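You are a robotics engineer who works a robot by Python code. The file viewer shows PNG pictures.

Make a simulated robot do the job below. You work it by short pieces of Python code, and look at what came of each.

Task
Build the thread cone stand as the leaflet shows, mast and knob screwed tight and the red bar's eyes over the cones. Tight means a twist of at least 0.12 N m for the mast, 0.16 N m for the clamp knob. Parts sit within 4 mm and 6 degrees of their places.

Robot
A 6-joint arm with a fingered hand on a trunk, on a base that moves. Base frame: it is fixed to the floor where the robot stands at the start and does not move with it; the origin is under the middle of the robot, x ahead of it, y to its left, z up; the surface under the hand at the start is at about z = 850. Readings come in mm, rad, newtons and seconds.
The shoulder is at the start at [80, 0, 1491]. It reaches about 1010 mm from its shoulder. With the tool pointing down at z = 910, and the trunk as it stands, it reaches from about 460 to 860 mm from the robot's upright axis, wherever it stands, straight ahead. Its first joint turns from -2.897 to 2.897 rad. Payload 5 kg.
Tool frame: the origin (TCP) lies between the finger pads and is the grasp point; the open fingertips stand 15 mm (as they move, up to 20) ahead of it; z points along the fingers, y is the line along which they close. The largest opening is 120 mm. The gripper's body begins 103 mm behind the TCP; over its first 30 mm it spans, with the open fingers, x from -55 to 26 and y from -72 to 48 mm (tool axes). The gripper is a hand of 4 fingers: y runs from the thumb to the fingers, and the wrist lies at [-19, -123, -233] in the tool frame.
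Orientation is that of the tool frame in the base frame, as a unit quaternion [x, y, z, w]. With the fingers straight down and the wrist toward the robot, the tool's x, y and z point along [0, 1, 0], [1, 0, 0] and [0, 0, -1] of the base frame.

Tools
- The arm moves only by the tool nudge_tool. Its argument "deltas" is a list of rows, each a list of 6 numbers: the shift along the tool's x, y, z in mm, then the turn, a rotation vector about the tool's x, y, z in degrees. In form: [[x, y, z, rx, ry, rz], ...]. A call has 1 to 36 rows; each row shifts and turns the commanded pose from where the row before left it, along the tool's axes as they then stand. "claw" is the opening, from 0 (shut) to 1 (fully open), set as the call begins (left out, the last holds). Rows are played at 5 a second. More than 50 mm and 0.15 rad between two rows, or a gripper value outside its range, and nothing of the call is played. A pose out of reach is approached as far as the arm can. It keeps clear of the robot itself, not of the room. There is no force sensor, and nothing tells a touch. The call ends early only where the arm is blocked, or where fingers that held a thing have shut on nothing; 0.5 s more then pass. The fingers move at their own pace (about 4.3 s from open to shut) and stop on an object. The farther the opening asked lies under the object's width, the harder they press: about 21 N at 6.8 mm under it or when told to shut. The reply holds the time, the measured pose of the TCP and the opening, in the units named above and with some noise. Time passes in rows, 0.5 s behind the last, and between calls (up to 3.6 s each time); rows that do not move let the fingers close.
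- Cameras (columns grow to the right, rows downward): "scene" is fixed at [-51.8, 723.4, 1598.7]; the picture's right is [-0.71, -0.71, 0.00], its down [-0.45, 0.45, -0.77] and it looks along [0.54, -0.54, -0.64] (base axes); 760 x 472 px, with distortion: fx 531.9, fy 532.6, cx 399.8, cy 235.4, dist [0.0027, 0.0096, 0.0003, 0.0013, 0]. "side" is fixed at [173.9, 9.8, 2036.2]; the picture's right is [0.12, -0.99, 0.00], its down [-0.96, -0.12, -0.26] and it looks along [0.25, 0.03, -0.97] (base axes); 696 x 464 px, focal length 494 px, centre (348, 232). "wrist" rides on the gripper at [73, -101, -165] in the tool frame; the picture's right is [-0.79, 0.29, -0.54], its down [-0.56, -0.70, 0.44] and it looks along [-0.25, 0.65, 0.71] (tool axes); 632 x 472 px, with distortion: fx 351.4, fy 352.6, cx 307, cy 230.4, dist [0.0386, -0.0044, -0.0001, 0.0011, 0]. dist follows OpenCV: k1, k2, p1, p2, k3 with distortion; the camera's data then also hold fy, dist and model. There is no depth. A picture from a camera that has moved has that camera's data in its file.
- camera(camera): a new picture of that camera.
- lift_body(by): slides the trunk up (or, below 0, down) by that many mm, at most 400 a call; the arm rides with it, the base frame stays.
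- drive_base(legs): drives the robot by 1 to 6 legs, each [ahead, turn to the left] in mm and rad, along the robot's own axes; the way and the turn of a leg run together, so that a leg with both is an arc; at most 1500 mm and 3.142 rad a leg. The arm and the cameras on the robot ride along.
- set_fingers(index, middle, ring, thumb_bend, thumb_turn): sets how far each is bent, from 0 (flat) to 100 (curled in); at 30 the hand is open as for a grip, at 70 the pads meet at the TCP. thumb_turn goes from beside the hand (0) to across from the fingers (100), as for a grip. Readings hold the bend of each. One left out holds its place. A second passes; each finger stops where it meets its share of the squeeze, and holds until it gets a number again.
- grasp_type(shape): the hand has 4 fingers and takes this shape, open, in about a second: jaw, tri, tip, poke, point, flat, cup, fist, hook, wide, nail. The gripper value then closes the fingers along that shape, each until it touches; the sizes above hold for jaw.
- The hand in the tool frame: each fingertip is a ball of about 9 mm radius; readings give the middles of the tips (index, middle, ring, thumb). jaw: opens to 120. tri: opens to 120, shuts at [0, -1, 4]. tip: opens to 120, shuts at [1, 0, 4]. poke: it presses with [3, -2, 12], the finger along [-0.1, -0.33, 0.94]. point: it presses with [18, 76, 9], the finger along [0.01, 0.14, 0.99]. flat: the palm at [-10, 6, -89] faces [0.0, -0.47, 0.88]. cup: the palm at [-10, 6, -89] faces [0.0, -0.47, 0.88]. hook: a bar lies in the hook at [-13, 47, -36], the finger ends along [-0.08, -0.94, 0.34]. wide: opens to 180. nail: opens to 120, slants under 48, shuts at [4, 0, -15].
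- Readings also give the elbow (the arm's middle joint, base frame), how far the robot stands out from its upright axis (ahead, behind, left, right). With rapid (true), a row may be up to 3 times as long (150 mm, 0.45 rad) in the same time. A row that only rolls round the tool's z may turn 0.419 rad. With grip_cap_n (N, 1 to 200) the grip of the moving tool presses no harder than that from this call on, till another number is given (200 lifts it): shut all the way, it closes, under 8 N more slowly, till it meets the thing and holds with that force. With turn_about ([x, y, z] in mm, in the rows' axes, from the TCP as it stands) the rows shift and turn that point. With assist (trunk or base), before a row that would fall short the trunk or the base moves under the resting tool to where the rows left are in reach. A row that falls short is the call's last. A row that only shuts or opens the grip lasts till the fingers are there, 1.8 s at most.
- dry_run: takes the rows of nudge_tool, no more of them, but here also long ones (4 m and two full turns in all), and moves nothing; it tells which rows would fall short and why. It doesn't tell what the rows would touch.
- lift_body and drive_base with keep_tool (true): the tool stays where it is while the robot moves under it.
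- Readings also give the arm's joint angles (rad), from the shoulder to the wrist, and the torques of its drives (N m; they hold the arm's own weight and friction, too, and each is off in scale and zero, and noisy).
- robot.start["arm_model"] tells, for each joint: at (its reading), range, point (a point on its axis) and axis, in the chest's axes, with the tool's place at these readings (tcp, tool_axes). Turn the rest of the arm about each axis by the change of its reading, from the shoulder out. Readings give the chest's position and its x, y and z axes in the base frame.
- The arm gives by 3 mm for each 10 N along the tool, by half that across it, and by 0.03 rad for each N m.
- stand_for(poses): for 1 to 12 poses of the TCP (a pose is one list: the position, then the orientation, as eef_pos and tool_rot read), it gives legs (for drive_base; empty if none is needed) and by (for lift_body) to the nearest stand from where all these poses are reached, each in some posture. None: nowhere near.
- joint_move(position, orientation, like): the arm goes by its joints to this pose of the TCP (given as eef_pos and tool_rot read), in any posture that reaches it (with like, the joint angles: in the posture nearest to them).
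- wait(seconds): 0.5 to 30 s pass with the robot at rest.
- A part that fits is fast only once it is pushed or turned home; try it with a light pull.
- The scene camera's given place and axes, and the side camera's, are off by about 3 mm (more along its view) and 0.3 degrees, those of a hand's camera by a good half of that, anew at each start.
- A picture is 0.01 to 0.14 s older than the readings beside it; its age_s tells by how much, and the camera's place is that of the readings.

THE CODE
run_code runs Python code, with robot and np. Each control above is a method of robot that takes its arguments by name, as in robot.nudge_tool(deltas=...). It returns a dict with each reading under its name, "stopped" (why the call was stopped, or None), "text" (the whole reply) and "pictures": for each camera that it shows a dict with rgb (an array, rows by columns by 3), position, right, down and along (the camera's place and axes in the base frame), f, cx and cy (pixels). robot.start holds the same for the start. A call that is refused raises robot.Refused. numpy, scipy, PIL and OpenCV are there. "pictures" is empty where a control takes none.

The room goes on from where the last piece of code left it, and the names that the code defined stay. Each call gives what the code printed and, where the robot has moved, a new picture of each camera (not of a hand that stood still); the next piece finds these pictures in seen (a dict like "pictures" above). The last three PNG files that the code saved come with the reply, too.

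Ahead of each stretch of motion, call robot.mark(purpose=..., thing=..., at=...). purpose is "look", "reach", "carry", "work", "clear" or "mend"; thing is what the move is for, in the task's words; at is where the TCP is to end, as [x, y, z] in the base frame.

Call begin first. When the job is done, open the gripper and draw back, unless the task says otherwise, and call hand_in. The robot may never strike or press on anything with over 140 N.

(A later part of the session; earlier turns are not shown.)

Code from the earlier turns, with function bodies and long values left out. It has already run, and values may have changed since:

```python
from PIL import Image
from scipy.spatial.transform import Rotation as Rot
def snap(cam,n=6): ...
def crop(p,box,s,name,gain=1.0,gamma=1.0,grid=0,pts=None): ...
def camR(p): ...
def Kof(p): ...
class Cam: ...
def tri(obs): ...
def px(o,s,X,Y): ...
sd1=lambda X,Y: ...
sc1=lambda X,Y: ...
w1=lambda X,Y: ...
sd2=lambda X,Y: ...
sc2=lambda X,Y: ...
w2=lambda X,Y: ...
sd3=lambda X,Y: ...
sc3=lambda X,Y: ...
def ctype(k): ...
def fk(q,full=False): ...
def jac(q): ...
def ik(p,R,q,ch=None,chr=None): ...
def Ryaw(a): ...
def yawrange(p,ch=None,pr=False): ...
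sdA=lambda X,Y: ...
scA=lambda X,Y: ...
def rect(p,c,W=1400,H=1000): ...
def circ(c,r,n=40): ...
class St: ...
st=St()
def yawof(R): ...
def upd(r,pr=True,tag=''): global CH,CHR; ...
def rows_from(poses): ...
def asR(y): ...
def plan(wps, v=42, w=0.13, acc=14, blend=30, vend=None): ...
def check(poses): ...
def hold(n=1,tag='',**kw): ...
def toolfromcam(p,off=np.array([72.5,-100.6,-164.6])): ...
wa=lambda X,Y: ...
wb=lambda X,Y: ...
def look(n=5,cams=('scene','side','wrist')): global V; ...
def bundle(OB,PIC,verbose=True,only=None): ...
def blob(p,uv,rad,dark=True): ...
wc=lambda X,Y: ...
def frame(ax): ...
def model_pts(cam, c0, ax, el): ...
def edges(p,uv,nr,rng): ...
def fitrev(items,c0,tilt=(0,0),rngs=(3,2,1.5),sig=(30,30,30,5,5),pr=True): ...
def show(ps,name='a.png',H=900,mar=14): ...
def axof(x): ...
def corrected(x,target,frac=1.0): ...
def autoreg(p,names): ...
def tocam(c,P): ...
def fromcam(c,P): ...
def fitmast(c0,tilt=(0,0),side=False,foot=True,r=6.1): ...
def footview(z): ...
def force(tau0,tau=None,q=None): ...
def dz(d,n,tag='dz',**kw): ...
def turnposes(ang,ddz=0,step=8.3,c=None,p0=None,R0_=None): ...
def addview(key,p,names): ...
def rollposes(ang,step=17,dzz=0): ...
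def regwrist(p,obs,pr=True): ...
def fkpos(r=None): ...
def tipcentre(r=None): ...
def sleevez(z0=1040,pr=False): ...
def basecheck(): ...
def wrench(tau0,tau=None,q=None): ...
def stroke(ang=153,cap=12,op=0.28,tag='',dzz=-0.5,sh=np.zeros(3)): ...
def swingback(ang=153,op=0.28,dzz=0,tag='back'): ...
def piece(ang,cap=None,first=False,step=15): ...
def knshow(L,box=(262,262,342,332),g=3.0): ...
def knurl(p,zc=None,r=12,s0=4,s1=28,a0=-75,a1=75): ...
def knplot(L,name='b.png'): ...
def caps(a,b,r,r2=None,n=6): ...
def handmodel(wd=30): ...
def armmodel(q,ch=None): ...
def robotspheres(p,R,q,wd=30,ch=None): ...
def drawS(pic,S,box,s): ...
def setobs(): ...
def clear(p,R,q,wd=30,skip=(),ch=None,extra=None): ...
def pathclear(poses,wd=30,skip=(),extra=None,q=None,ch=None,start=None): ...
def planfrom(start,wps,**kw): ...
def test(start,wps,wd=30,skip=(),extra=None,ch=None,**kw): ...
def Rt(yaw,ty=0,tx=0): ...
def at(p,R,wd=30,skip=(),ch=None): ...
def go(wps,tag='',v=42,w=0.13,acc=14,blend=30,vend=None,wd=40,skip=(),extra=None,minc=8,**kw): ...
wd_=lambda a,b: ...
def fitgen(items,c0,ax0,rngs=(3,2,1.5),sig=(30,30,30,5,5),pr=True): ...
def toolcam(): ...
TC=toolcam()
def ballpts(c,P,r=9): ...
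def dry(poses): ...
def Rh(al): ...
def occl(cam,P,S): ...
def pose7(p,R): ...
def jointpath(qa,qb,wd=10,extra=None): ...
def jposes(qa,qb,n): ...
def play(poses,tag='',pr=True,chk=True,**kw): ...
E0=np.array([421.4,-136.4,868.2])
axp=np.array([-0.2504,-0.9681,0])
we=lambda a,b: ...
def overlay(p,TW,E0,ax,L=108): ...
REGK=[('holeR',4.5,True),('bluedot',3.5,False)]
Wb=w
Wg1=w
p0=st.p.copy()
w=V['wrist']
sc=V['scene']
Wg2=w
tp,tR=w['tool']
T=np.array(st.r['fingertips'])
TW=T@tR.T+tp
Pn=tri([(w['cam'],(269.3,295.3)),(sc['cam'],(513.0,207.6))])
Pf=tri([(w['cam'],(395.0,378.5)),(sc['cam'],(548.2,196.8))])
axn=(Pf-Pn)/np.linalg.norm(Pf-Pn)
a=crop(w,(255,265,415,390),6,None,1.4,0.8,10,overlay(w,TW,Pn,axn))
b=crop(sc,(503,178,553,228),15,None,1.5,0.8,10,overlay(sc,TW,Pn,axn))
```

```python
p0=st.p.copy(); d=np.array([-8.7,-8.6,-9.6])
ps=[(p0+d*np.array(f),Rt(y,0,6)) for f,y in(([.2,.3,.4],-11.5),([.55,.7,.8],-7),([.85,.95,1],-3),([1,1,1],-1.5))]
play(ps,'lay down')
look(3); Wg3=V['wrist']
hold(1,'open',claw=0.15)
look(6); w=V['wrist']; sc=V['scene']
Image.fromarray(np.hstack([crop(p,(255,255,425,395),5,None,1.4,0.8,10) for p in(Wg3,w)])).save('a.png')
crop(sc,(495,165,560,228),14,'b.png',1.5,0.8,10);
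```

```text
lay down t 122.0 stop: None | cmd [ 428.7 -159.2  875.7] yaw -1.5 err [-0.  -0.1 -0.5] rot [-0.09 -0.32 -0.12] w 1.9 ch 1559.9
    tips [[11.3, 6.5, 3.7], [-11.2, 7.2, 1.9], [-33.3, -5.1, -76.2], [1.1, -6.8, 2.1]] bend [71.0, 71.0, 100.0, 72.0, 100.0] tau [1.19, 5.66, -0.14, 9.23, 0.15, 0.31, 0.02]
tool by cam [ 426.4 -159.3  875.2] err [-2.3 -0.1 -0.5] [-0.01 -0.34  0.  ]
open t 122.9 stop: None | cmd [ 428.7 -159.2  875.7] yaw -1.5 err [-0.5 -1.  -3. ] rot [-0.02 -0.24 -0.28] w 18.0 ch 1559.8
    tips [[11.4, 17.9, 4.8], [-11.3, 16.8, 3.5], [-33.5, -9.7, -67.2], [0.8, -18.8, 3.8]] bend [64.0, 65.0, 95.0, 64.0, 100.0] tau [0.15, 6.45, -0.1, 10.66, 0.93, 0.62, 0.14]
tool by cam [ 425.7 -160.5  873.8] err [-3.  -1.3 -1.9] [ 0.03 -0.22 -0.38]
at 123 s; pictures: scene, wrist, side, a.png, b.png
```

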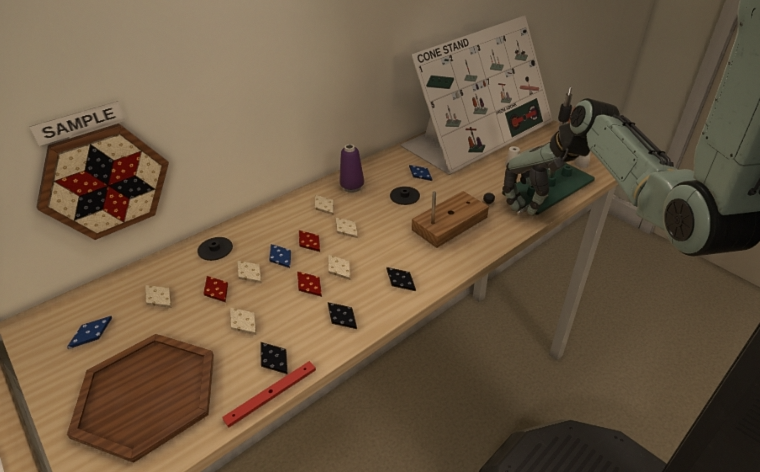

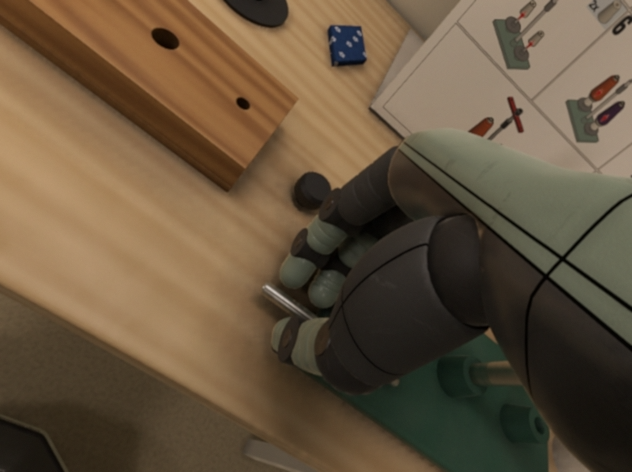

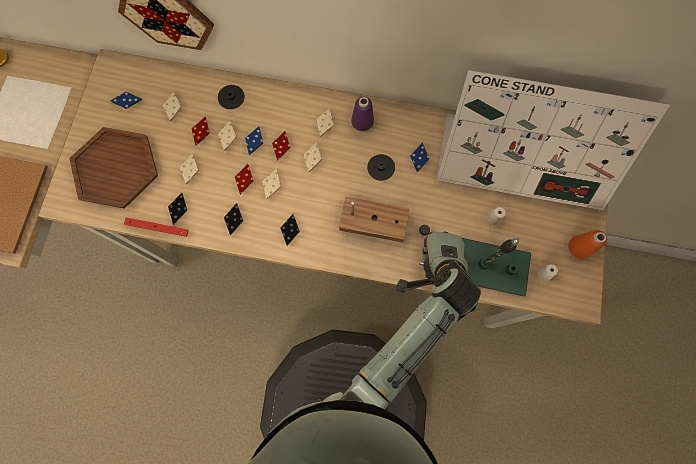

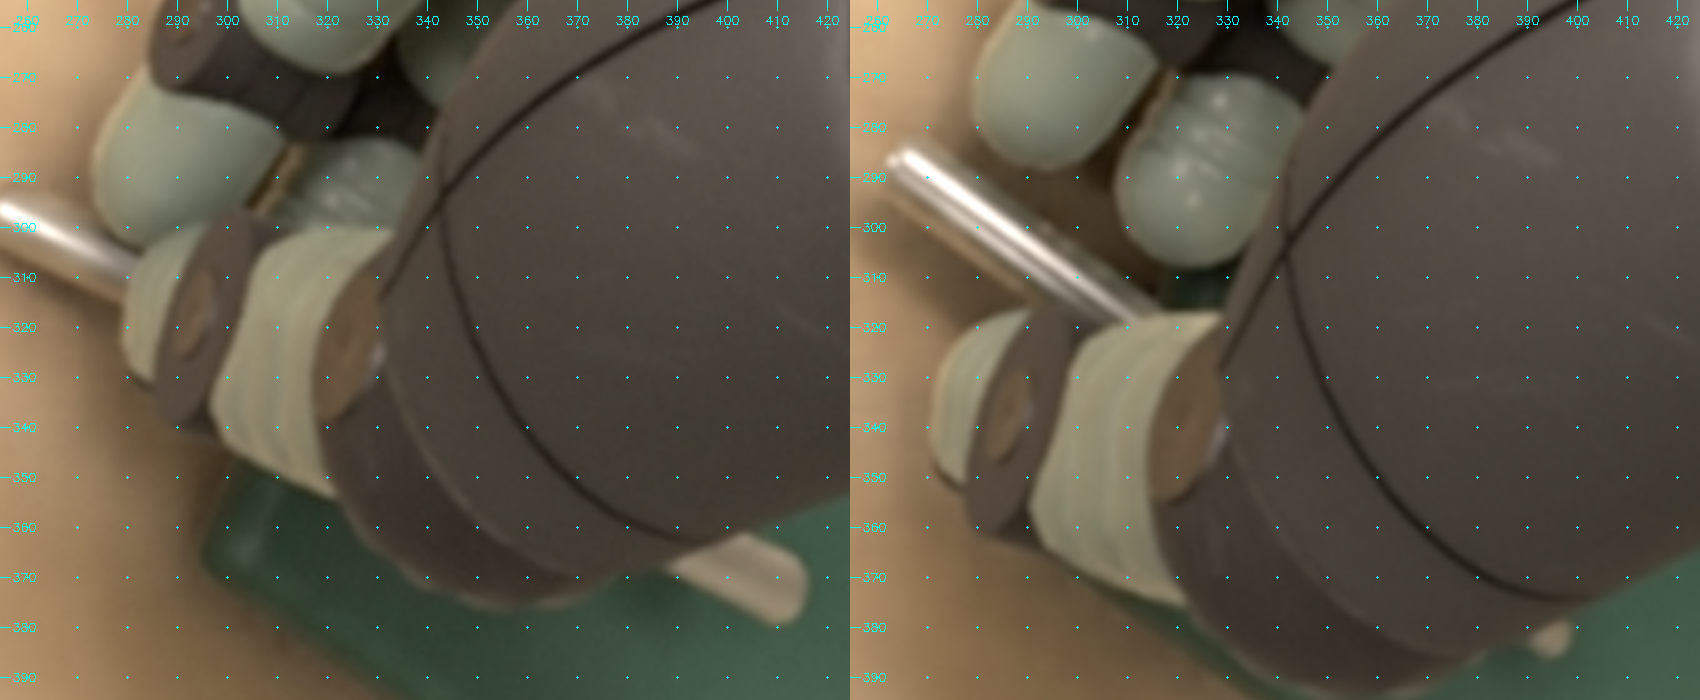

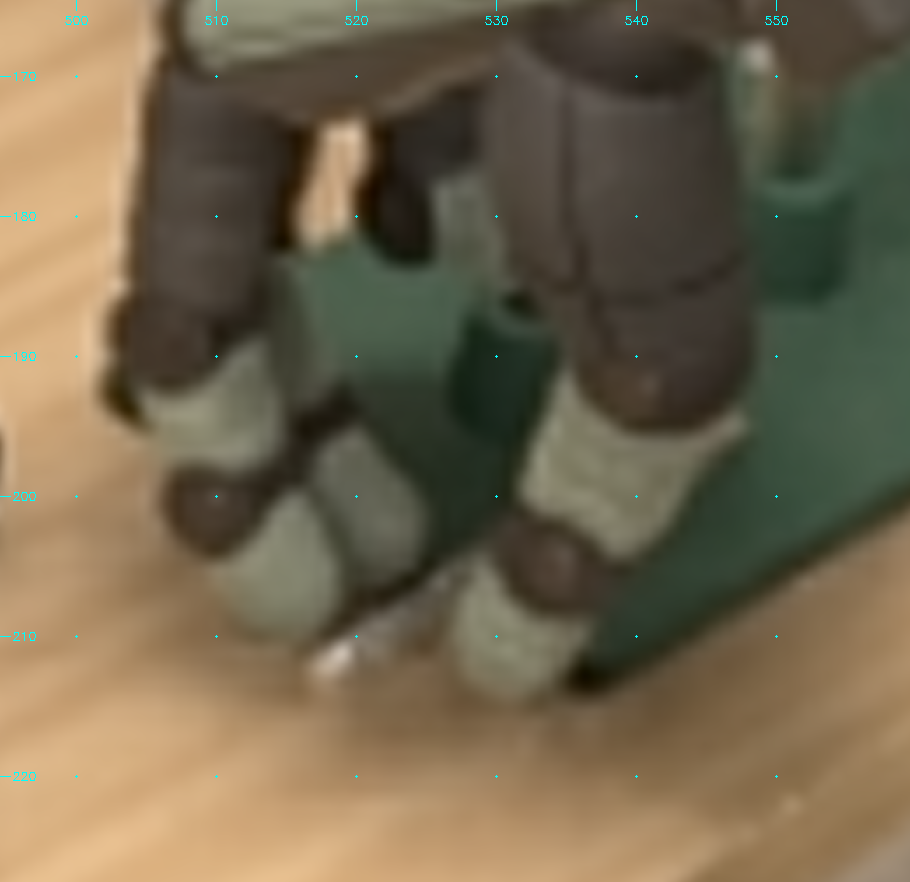

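```python
go([(st.p+[0,0,26],None,8),([424,-187,912],Rt(-5,0,2))],'up',v=14,acc=7)
upd(robot.grasp_type(shape='nail'))
look(5); w=V['wrist']; sc=V['scene']
crop(w,(200,230,430,430),5,'a.png',1.4,0.8,10)
crop(sc,(485,150,585,228),12,'b.png',1.5,0.8,10);
```

```text
clearance {'ikerr': 0.0, 'mast': 43.1, 'block': 43.9, 'knob': 23.9, 'jm': 0.7} 6 rows
up t 124.4 stop: None | cmd [ 424. -187.  912.] yaw -5.0 err [-0.8 -0.3 -1.8] rot [ 0.24 -0.06  0.05] w 17.8 ch 1559.8
    tips [[11.4, 17.9, 4.8], [-10.8, 18.5, 4.2], [-33.5, -9.7, -67.2], [0.8, -18.8, 3.8]] bend [64.0, 65.0, 95.0, 64.0, 100.0] tau [-0.1, 5.93, -0.05, 10.29, 1.11, 0.74, 0.1]
 t 125.3 stop: None | cmd [ 424. -187.  912.] yaw -5.0 err [-0.7 -0.1 -1.9] rot [0.16 0.02 0.05] w 114.1 ch 1559.8
    tips [[1.8, 67.4, 3.4], [-12.7, -4.9, -51.1], [-33.5, -9.7, -67.2], [0.4, -68.5, 2.1]] bend [30.0, 91.0, 95.0, 34.0, 97.0] tau [0.5, 6.13, -0.02, 10.72, 1.12, 0.67, 0.09]
tool by cam [ 420.7 -186.1  909.9] err [-3.3  0.9 -2.1] [ 0.19  0.   -0.03]
at 125 s; pictures: scene, wrist, side, a.png, b.png
```

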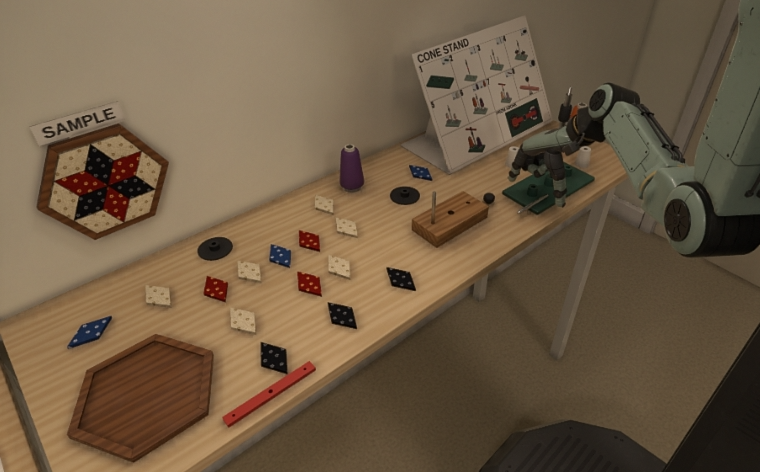

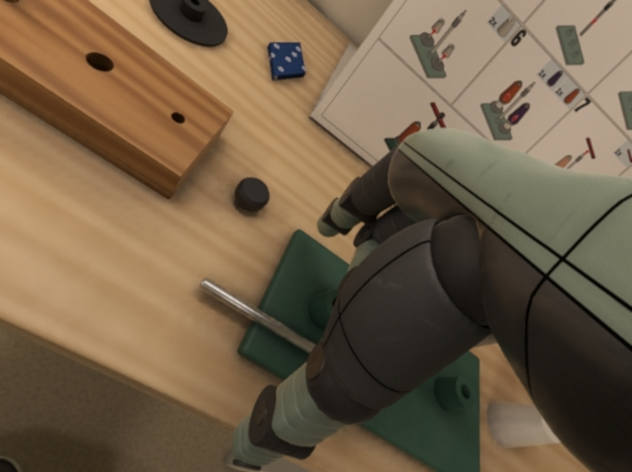

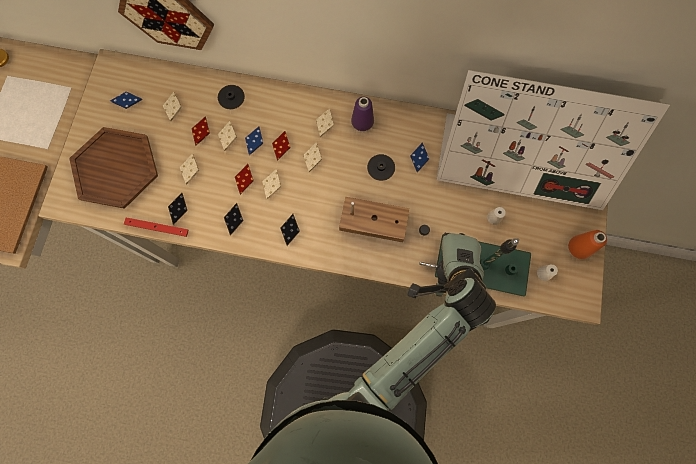

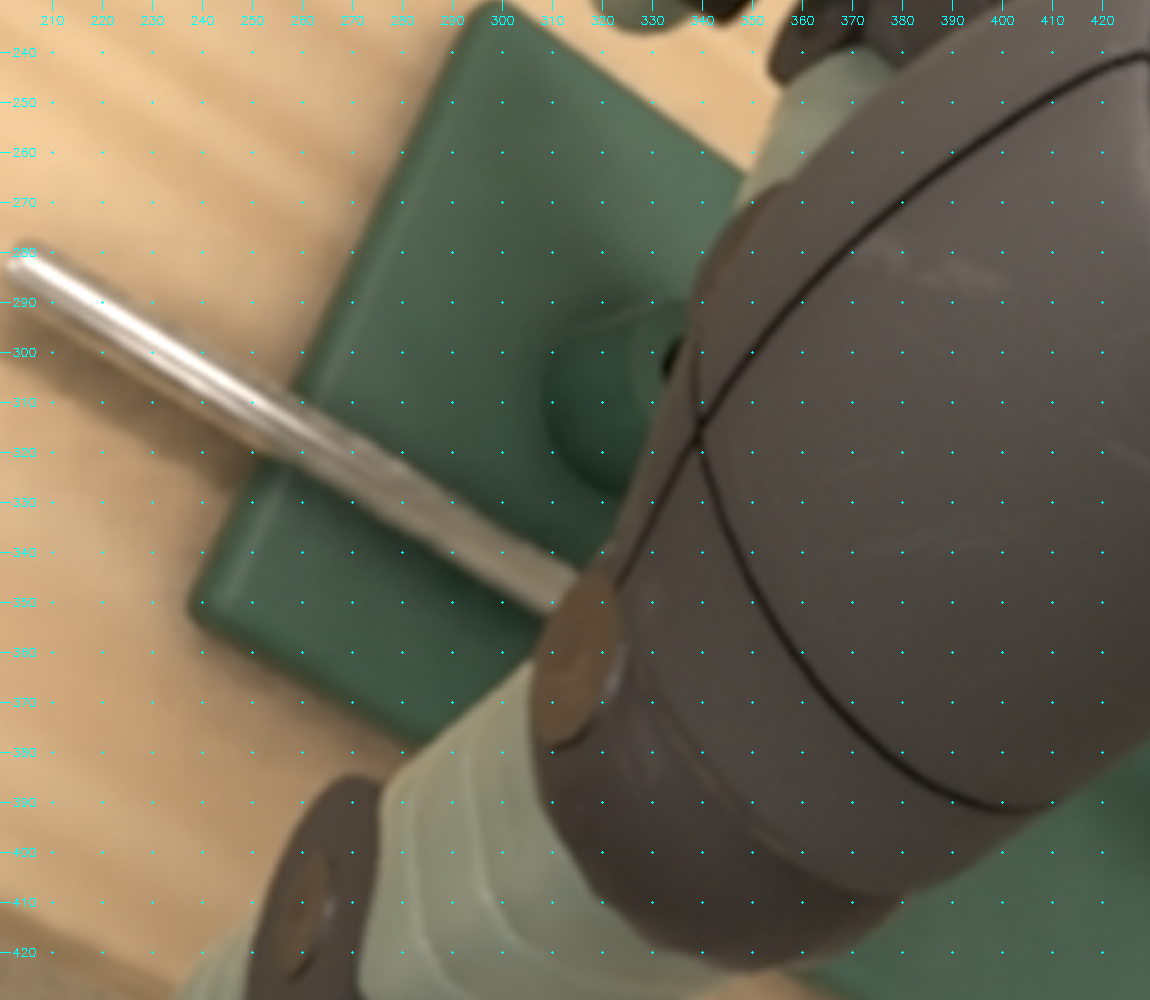

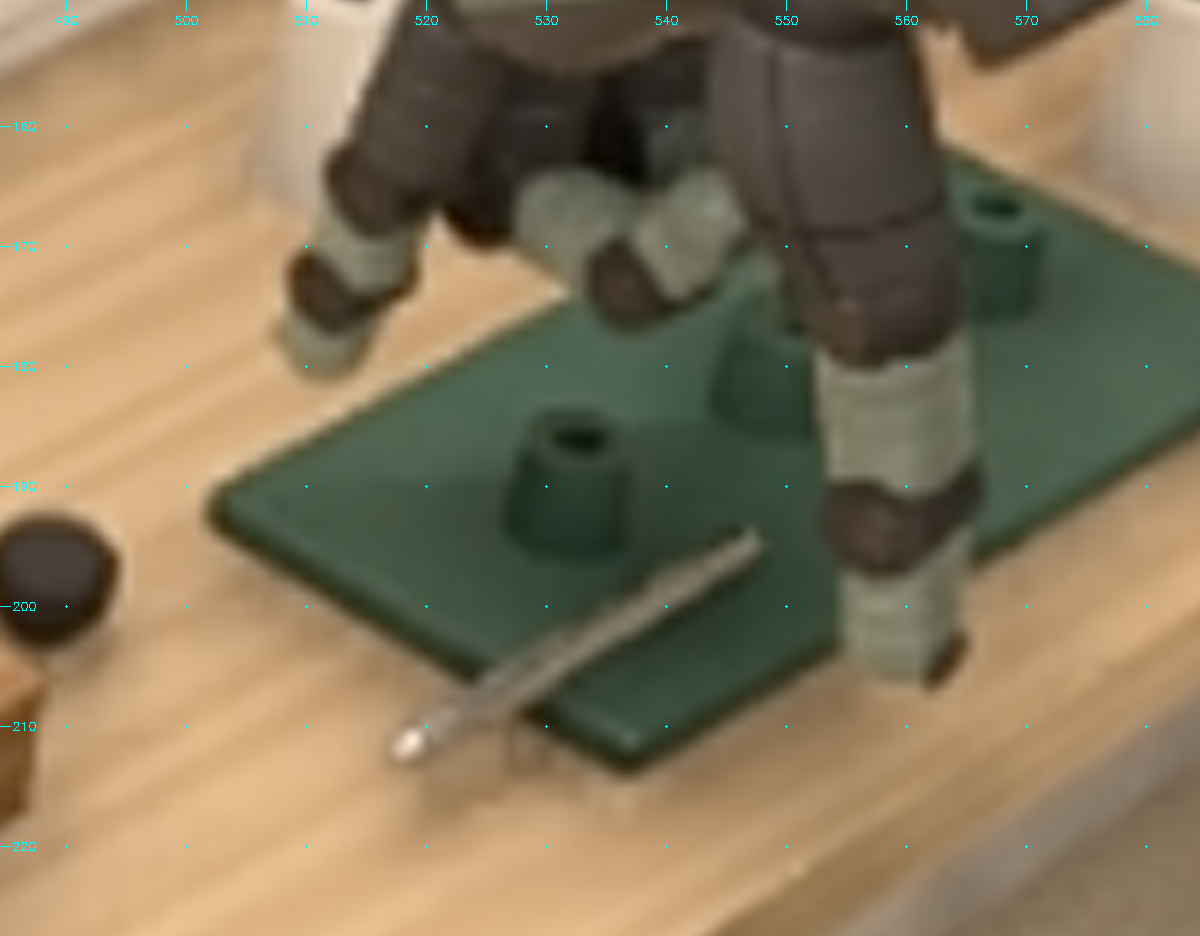

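```python
autoreg(w,REGK); tp,tR=w['tool']
c0,ax=fitgen([(w,('s',45,92,3.7,3.7,(1,-1))),(sc,('s',45,104,3.7,3.7,(1,-1)))],[426,-136,868],[-9,-108,0],rngs=(2.5,1.5,1),sig=(5,1,5,3,.1)); show([w,sc])
En=w['cam'].atz((200.5,283.3),c0[2]); Ef=sc['cam'].atz((547.5,194.3),c0[2]); print(En,Ef,np.linalg.norm(En-Ef),'dir',np.degrees(np.arctan2(ax[1],ax[0])))
E0=c0+ax*((En-c0)@ax); axp=ax; MID=E0+axp*54.5; yw=np.degrees(np.arctan2(ax[1],ax[0]))+90; print(MID,yw)
Rg=Ryaw(yw); bias=tp-st.p
tgt=MID+[0,0,28]-Rg@[3,0,0]-bias
ps=[(st.p+(tgt-st.p)*t,Rot.from_rotvec(Rot.from_matrix(Rg@st.R.T).as_rotvec()*t).as_matrix()@st.R) for t in np.linspace(0,1,18)[1:]]
play(ps,'narrow',claw=0.15)
look(6); w=V['wrist']; sc=V['scene']; autoreg(w,REGK); tp,tR=w['tool']; T=np.array(st.r['fingertips']); TW=T@tR.T+tp; print(TW.round(1))
a=crop(w,(245,235,375,370),7,None,1.5,0.7,10); b=crop(sc,(500,165,555,228),15,None,1.7,0.7,10)
Image.fromarray(np.hstack([a,b])).save('b.png')
```

```text
reg [ 0.59 -0.53 -0.08 -0.    0.01  0.01] [[-0.0, -0.1], [0.1, 0.2]] tool [ 421.3 -186.4  910.5] -cmd [-2.7  0.6 -1.5]
fit [ 426.25 -136.    870.18] [-0.0891 -0.996   0.    ] sd [0.6  1.   0.88 0.41 0.1 ] rms px [0.56, 0.35]
[ 424.55222163 -134.58330972  870.17715975] [ 417.77127198 -240.95123917  870.17715975] 106.58385287782266 dir -95.11272553166668
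[ 421.50169262 -189.02807979  870.17829045] -5.112725531666683
narrow t 129.1 stop: None | cmd [ 423.9 -192.6  899.7] yaw -5.1 err [ 0.3  0.6 -0.6] rot [ 0.16 -0.01  0.01] w 17.5 ch 1559.8
    tips [[4.2, 18.4, -15.2], [-11.4, -5.6, -55.3], [-32.7, -8.2, -64.6], [2.6, -18.9, -17.2]] bend [73.0, 93.0, 95.0, 48.0, 100.0] tau [0.26, 6.32, -0.06, 10.45, 1.2, 0.71, 0.05]
tool by cam [ 420.8 -192.3  898.5] err [-3.1  0.3 -1.2] [ 0.31  0.   -0.16]
reg [ 0.48 -0.78 -0.31 -0.    0.01  0.01] [[-0.1, -0.2], [0.3, 0.2]] tool [ 421.5 -192.4  899.3] -cmd [-2.4  0.2 -0.4]
[[ 440.2 -190.   914.5]
 [ 414.9 -203.5  954.5]
 [ 410.3 -224.6  963.7]
 [ 402.9 -188.2  916.5]]
at 129 s; pictures: scene, wrist, side, a.png, b.png
```

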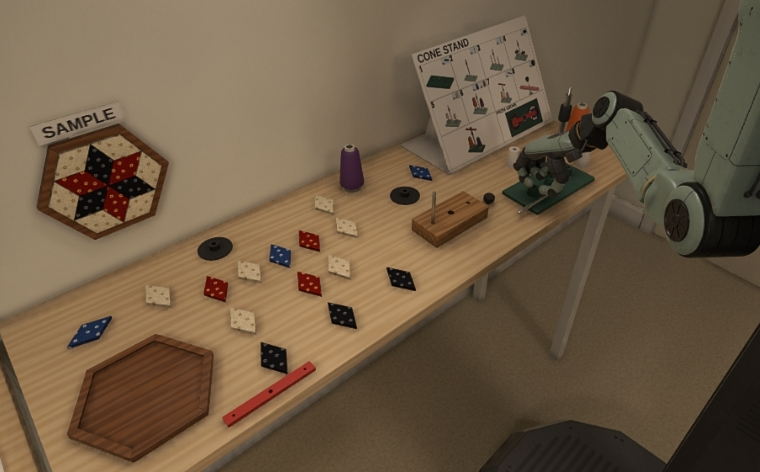

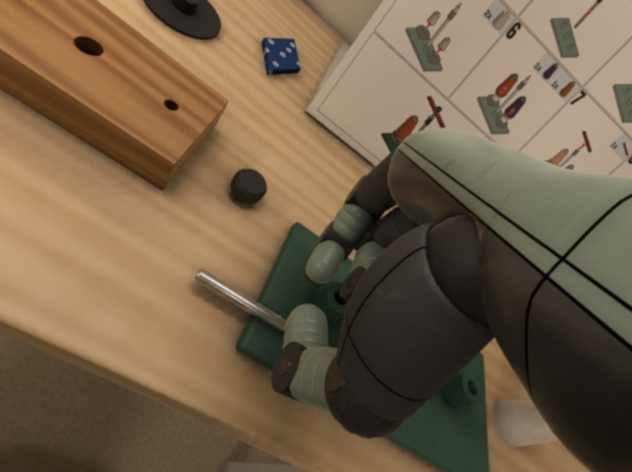

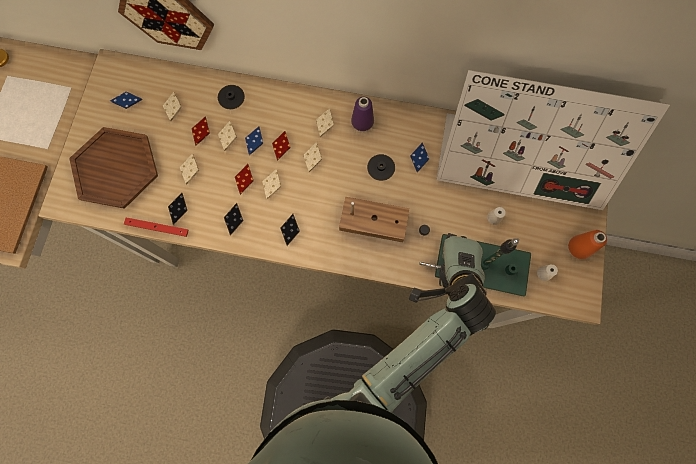

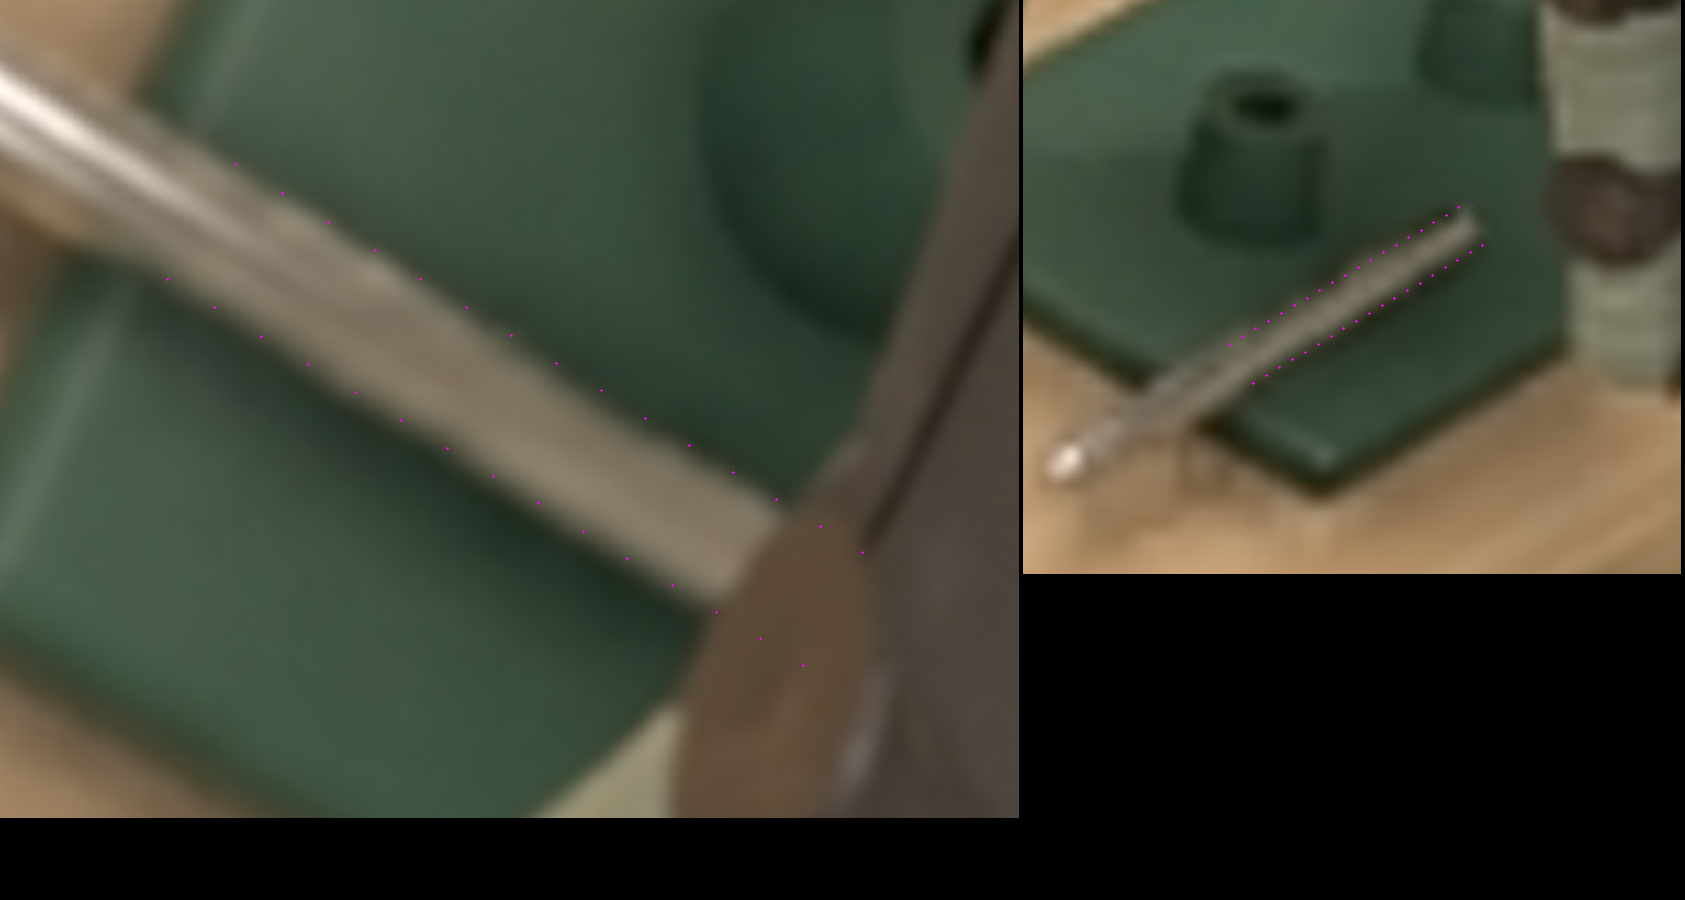

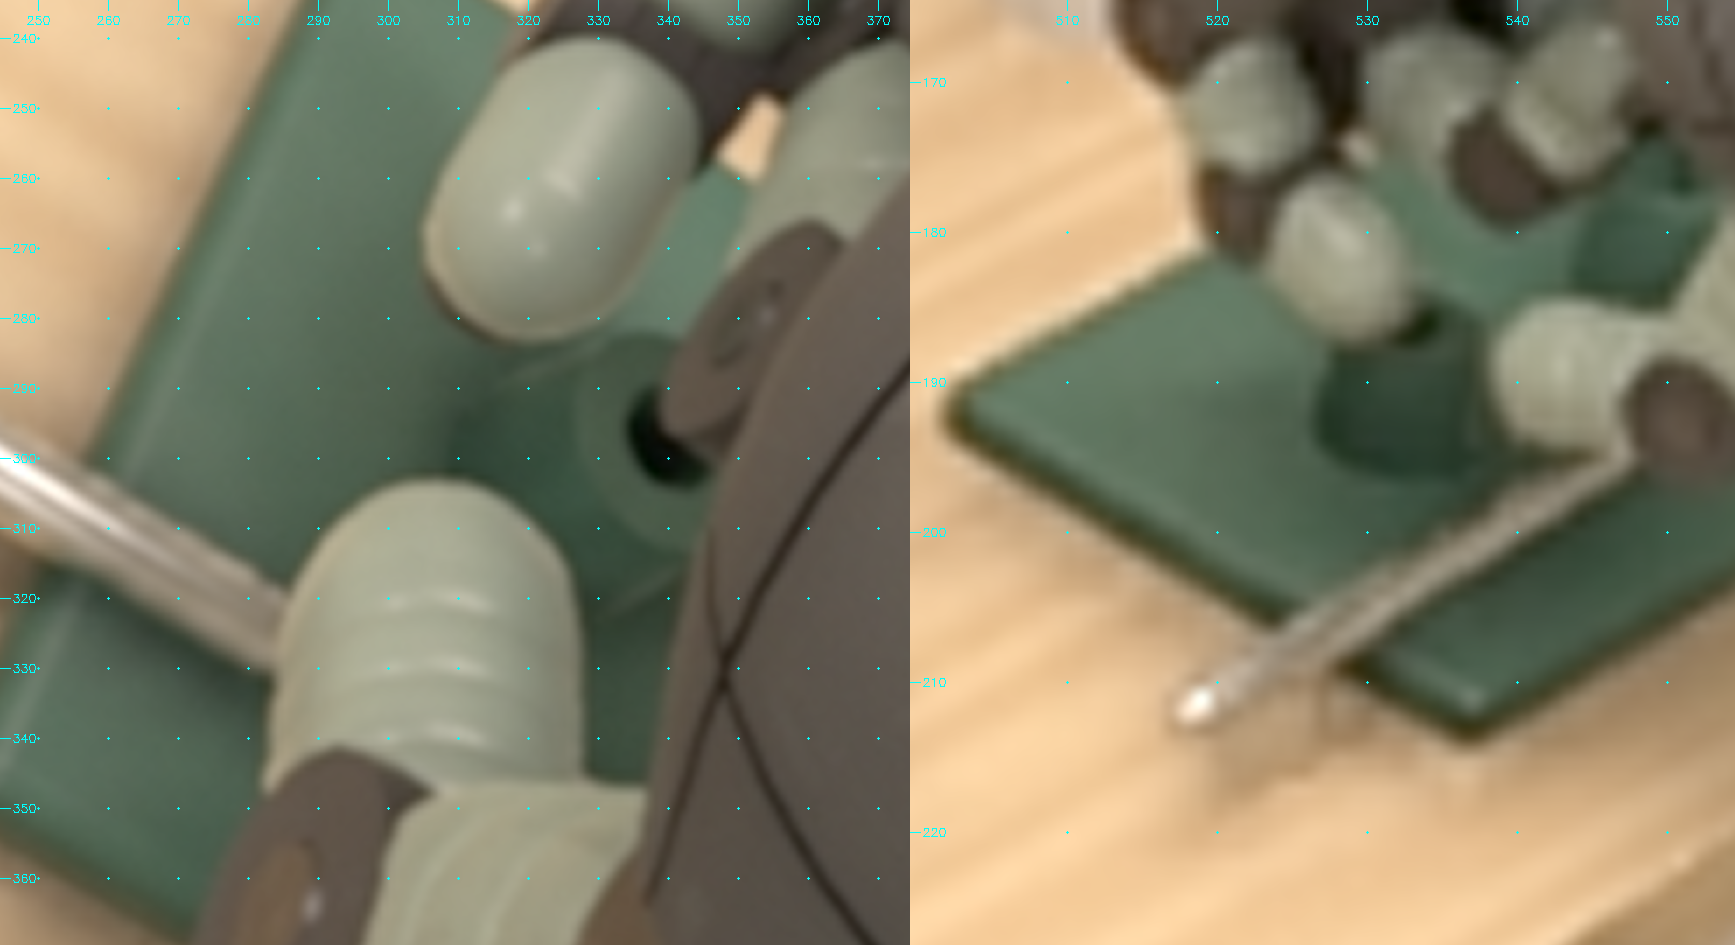

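```python
tgt=st.p+[0.4,0,860.5-tp[2]]
go([(tgt,None)],'down',v=12,acc=6,vend=4,skip=('knob',))
tau_free=st.tau.copy()
def nailview():
    global w,sc,tp,tR,T,TW
    look(6); w=V['wrist']; sc=V['scene']; autoreg(w,REGK); tp,tR=w['tool']; T=np.array(st.r['fingertips']); TW=T@tR.T+tp; print(TW[[0,3]].round(1))
    a=crop(w,(215,235,425,400),5,None,1.5,0.7,10,overlay(w,TW,E0,axp)); b=crop(sc,(505,173,560,228),15,None,1.7,0.7,10,overlay(sc,TW,E0,axp))
    Image.fromarray(np.hstack([a,b])).save('a.png')
E0=E0+[0.7,0,-1.6]
nailview(); print('mid in tool',tR.T@(E0+axp*54.5-tp))
```

```text
clearance {'ikerr': 0.0, 'mast': 39.1, 'jm': 0.75} 6 rows
down t 130.6 stop: None | cmd [ 424.3 -192.6  860.9] yaw -5.1 err [-0.9  0.1 -0.1] rot [ 0.16 -0.01  0.01] w 17.5 ch 1559.8
    tips [[4.2, 18.4, -15.2], [-11.4, -5.6, -55.3], [-32.7, -8.2, -64.6], [2.6, -18.9, -17.2]] bend [73.0, 93.0, 95.0, 48.0, 100.0] tau [0.03, 6.08, -0.24, 10.79, 1.23, 0.67, 0.1]
tool by cam [ 421.6 -192.5  859. ] err [-2.7  0.1 -1.8] [ 0.3  -0.03 -0.01]
reg [ 0.37 -0.22 -0.51 -0.01  0.01  0.02] [[-0.1, -0.2], [0.6, 0.5]] tool [ 421.7 -192.7  859.7] -cmd [-2.6 -0.1 -1.2]
[[ 440.4 -190.3  874.9]
 [ 403.1 -188.5  876.9]]
mid in tool [ 3.78094455  0.1940383  -8.87431988]
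at 131 s; pictures: scene, wrist, side, a.png
```

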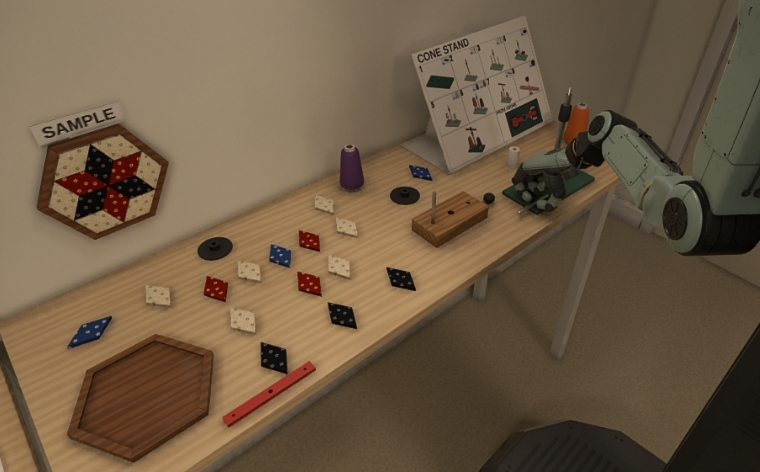

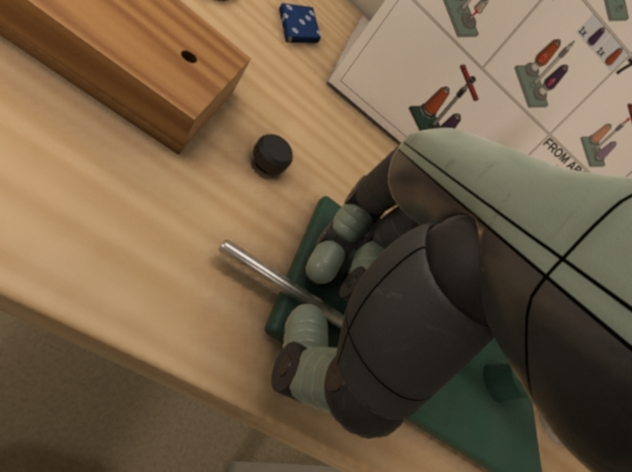

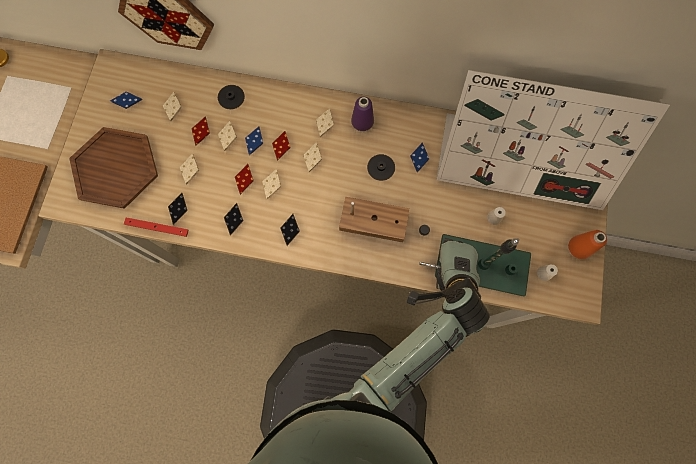

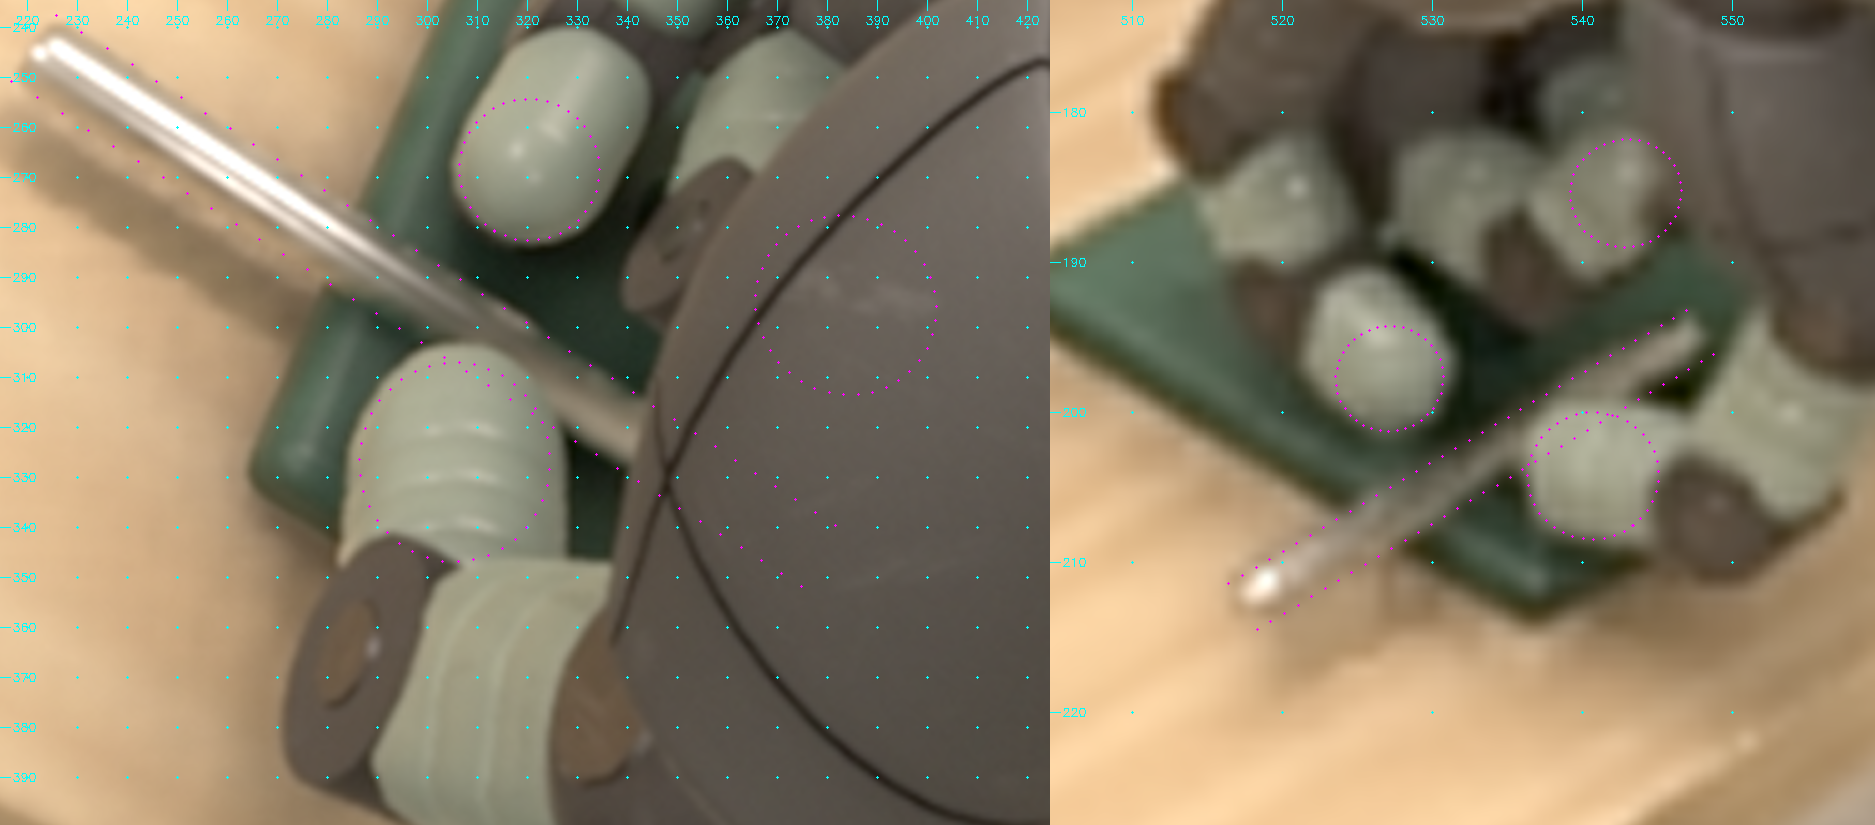

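```python
play([(st.p+[0.2,1.2,-1.2],st.R),(st.p+[0.3,2,-2.4],st.R)],'touch'); F=force(tau_free); print(F)
if F[2]<1.5:
    dz(-1.2,1); print(force(tau_free))
nailview()
```

```text
touch t 131.2 stop: None | cmd [ 424.6 -190.6  858.5] yaw -5.1 err [-2.1  1.1 -1.3] rot [ 0.16 -0.01  0.01] w 17.5 ch 1559.8
    tips [[4.2, 18.4, -15.2], [-11.4, -5.6, -55.3], [-32.7, -8.2, -64.6], [2.6, -18.9, -17.2]] bend [73.0, 93.0, 95.0, 48.0, 100.0] tau [0.64, 5.88, -0.17, 10.52, 1.3, 0.68, 0.03]
[0.5 0.3 0.1]
dz t 131.6 stop: None | cmd [ 424.6 -190.6  857.3] yaw -5.1 err [-2.   1.2  0.4] rot [ 0.16 -0.01  0.01] w 17.5 ch 1559.8
    tips [[4.2, 18.4, -15.2], [-11.4, -5.6, -55.3], [-32.7, -8.2, -64.6], [2.6, -18.9, -17.2]] bend [73.0, 93.0, 95.0, 48.0, 100.0] tau [0.2, 6.16, 0.03, 10.39, 1.28, 0.64, 0.06]
[-0.3  0.1  0.7]
tool by cam [ 420.6 -190.4  857.8] err [-4.   0.2  0.5] [ 0.23  0.04 -0.23]
reg [-0.34  0.27 -0.19  0.    0.   -0.  ] [[-0.1, 0.0], [0.1, -0.0]] tool [ 420.4 -190.3  857.6] -cmd [-4.2  0.3  0.4]
[[ 439.1 -187.9  872.8]
 [ 401.8 -186.   874.9]]
at 132 s; pictures: scene, wrist, side, a.png
```

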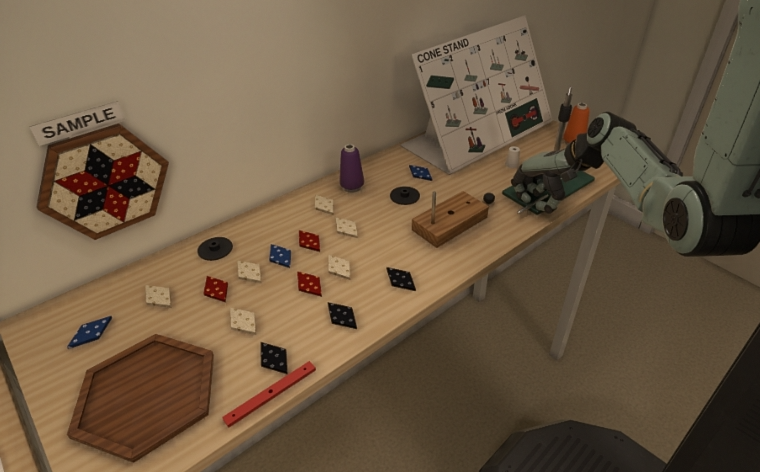

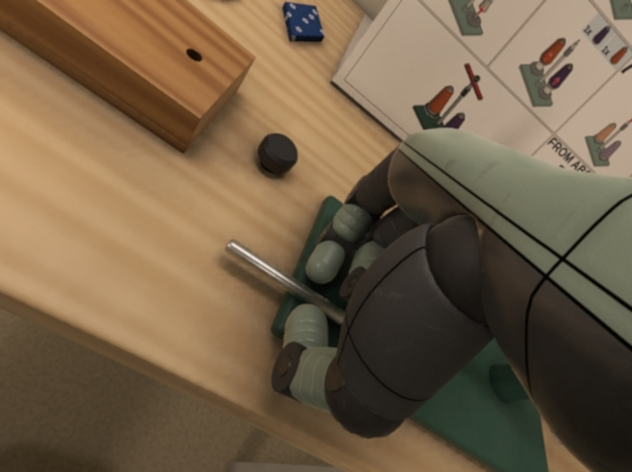

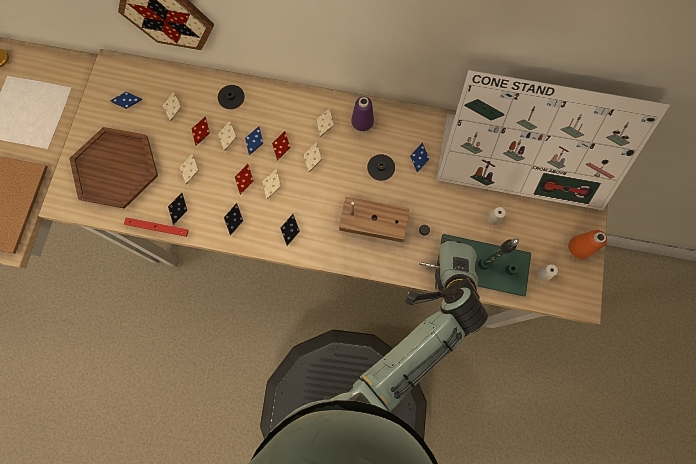

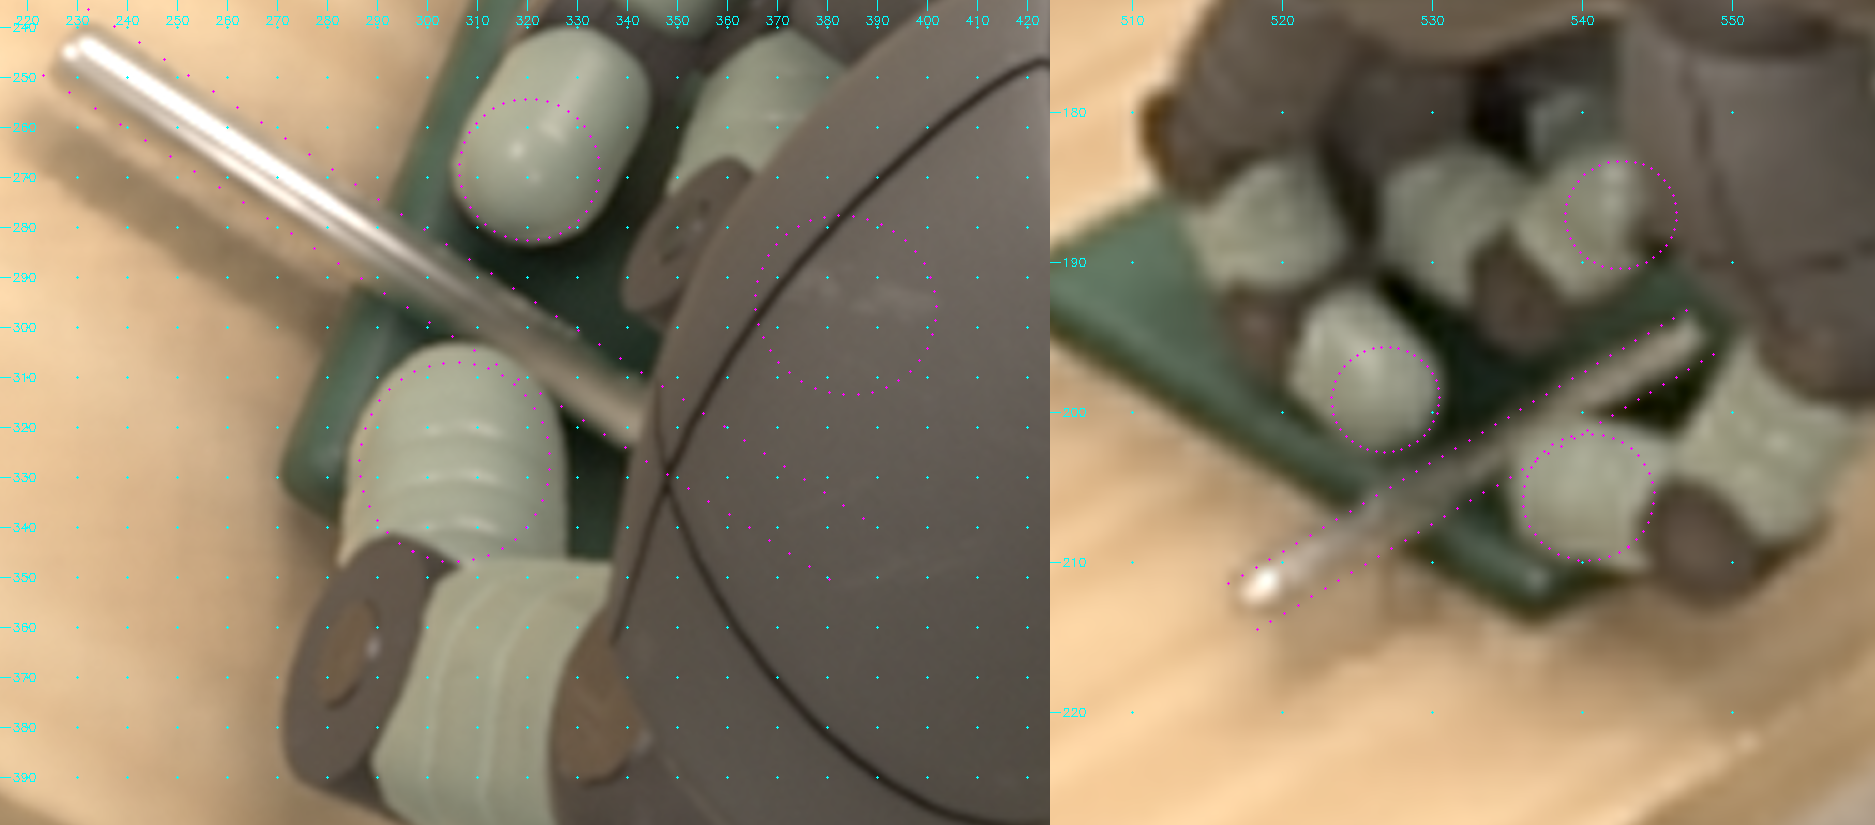

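```python
for k in range(3):
    play([(st.p+[0.5 if k<2 else 0,0,-1.0],st.R),(st.p+[0.5 if k<2 else 0,0,-1.2],st.R)],'touch'); F=force(tau_free); print(F,wrench(tau_free))
    if F[2]>2.5: break
nailview()
```

```text
touch t 132.2 stop: None | cmd [ 425.1 -190.6  856.1] yaw -5.1 err [-1.2 -1.1 -0.7] rot [ 0.16 -0.01  0.01] w 17.6 ch 1559.9
    tips [[5.5, 17.3, -15.3], [-11.4, -5.6, -55.3], [-32.7, -8.2, -64.6], [2.6, -18.9, -17.2]] bend [73.0, 93.0, 95.0, 48.0, 100.0] tau [0.45, 6.46, -0.11, 9.94, 0.95, 0.7, -0.02]
[-0.5  1.2  2.3] [-1.12  2.82  3.09 -0.47 -0.06 -0.34]
touch t 133.0 stop: None | cmd [ 425.6 -190.6  854.9] yaw -5.1 err [-1.2 -0.8  0.2] rot [ 0.24 -0.09 -0.15] w 18.0 ch 1560.9
    tips [[4.3, 16.2, -14.7], [-11.4, -5.6, -55.3], [-32.7, -8.2, -64.6], [2.6, -18.9, -17.2]] bend [73.0, 93.0, 95.0, 48.0, 100.0] tau [-0.1, 5.53, -0.08, 8.7, 1.36, 0.44, 0.07]
[-2.1 -0.4  4.9] [-2.21  2.31  6.39 -0.81  0.27 -0.5 ]
tool by cam [ 421.5 -192.1  855. ] err [-4.1 -1.5  0.1] [ 0.22 -0.06 -0.13]
reg [ 0.16 -1.33 -1.1  -0.    0.01  0.01] [[-0.1, -0.1], [0.3, 0.2]] tool [ 422.1 -191.4  856.5] -cmd [-3.5 -0.8  1.6]
[[ 438.6 -188.7  871.2]
 [ 403.5 -187.2  873.7]]
at 133 s; pictures: scene, wrist, side, a.png
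```

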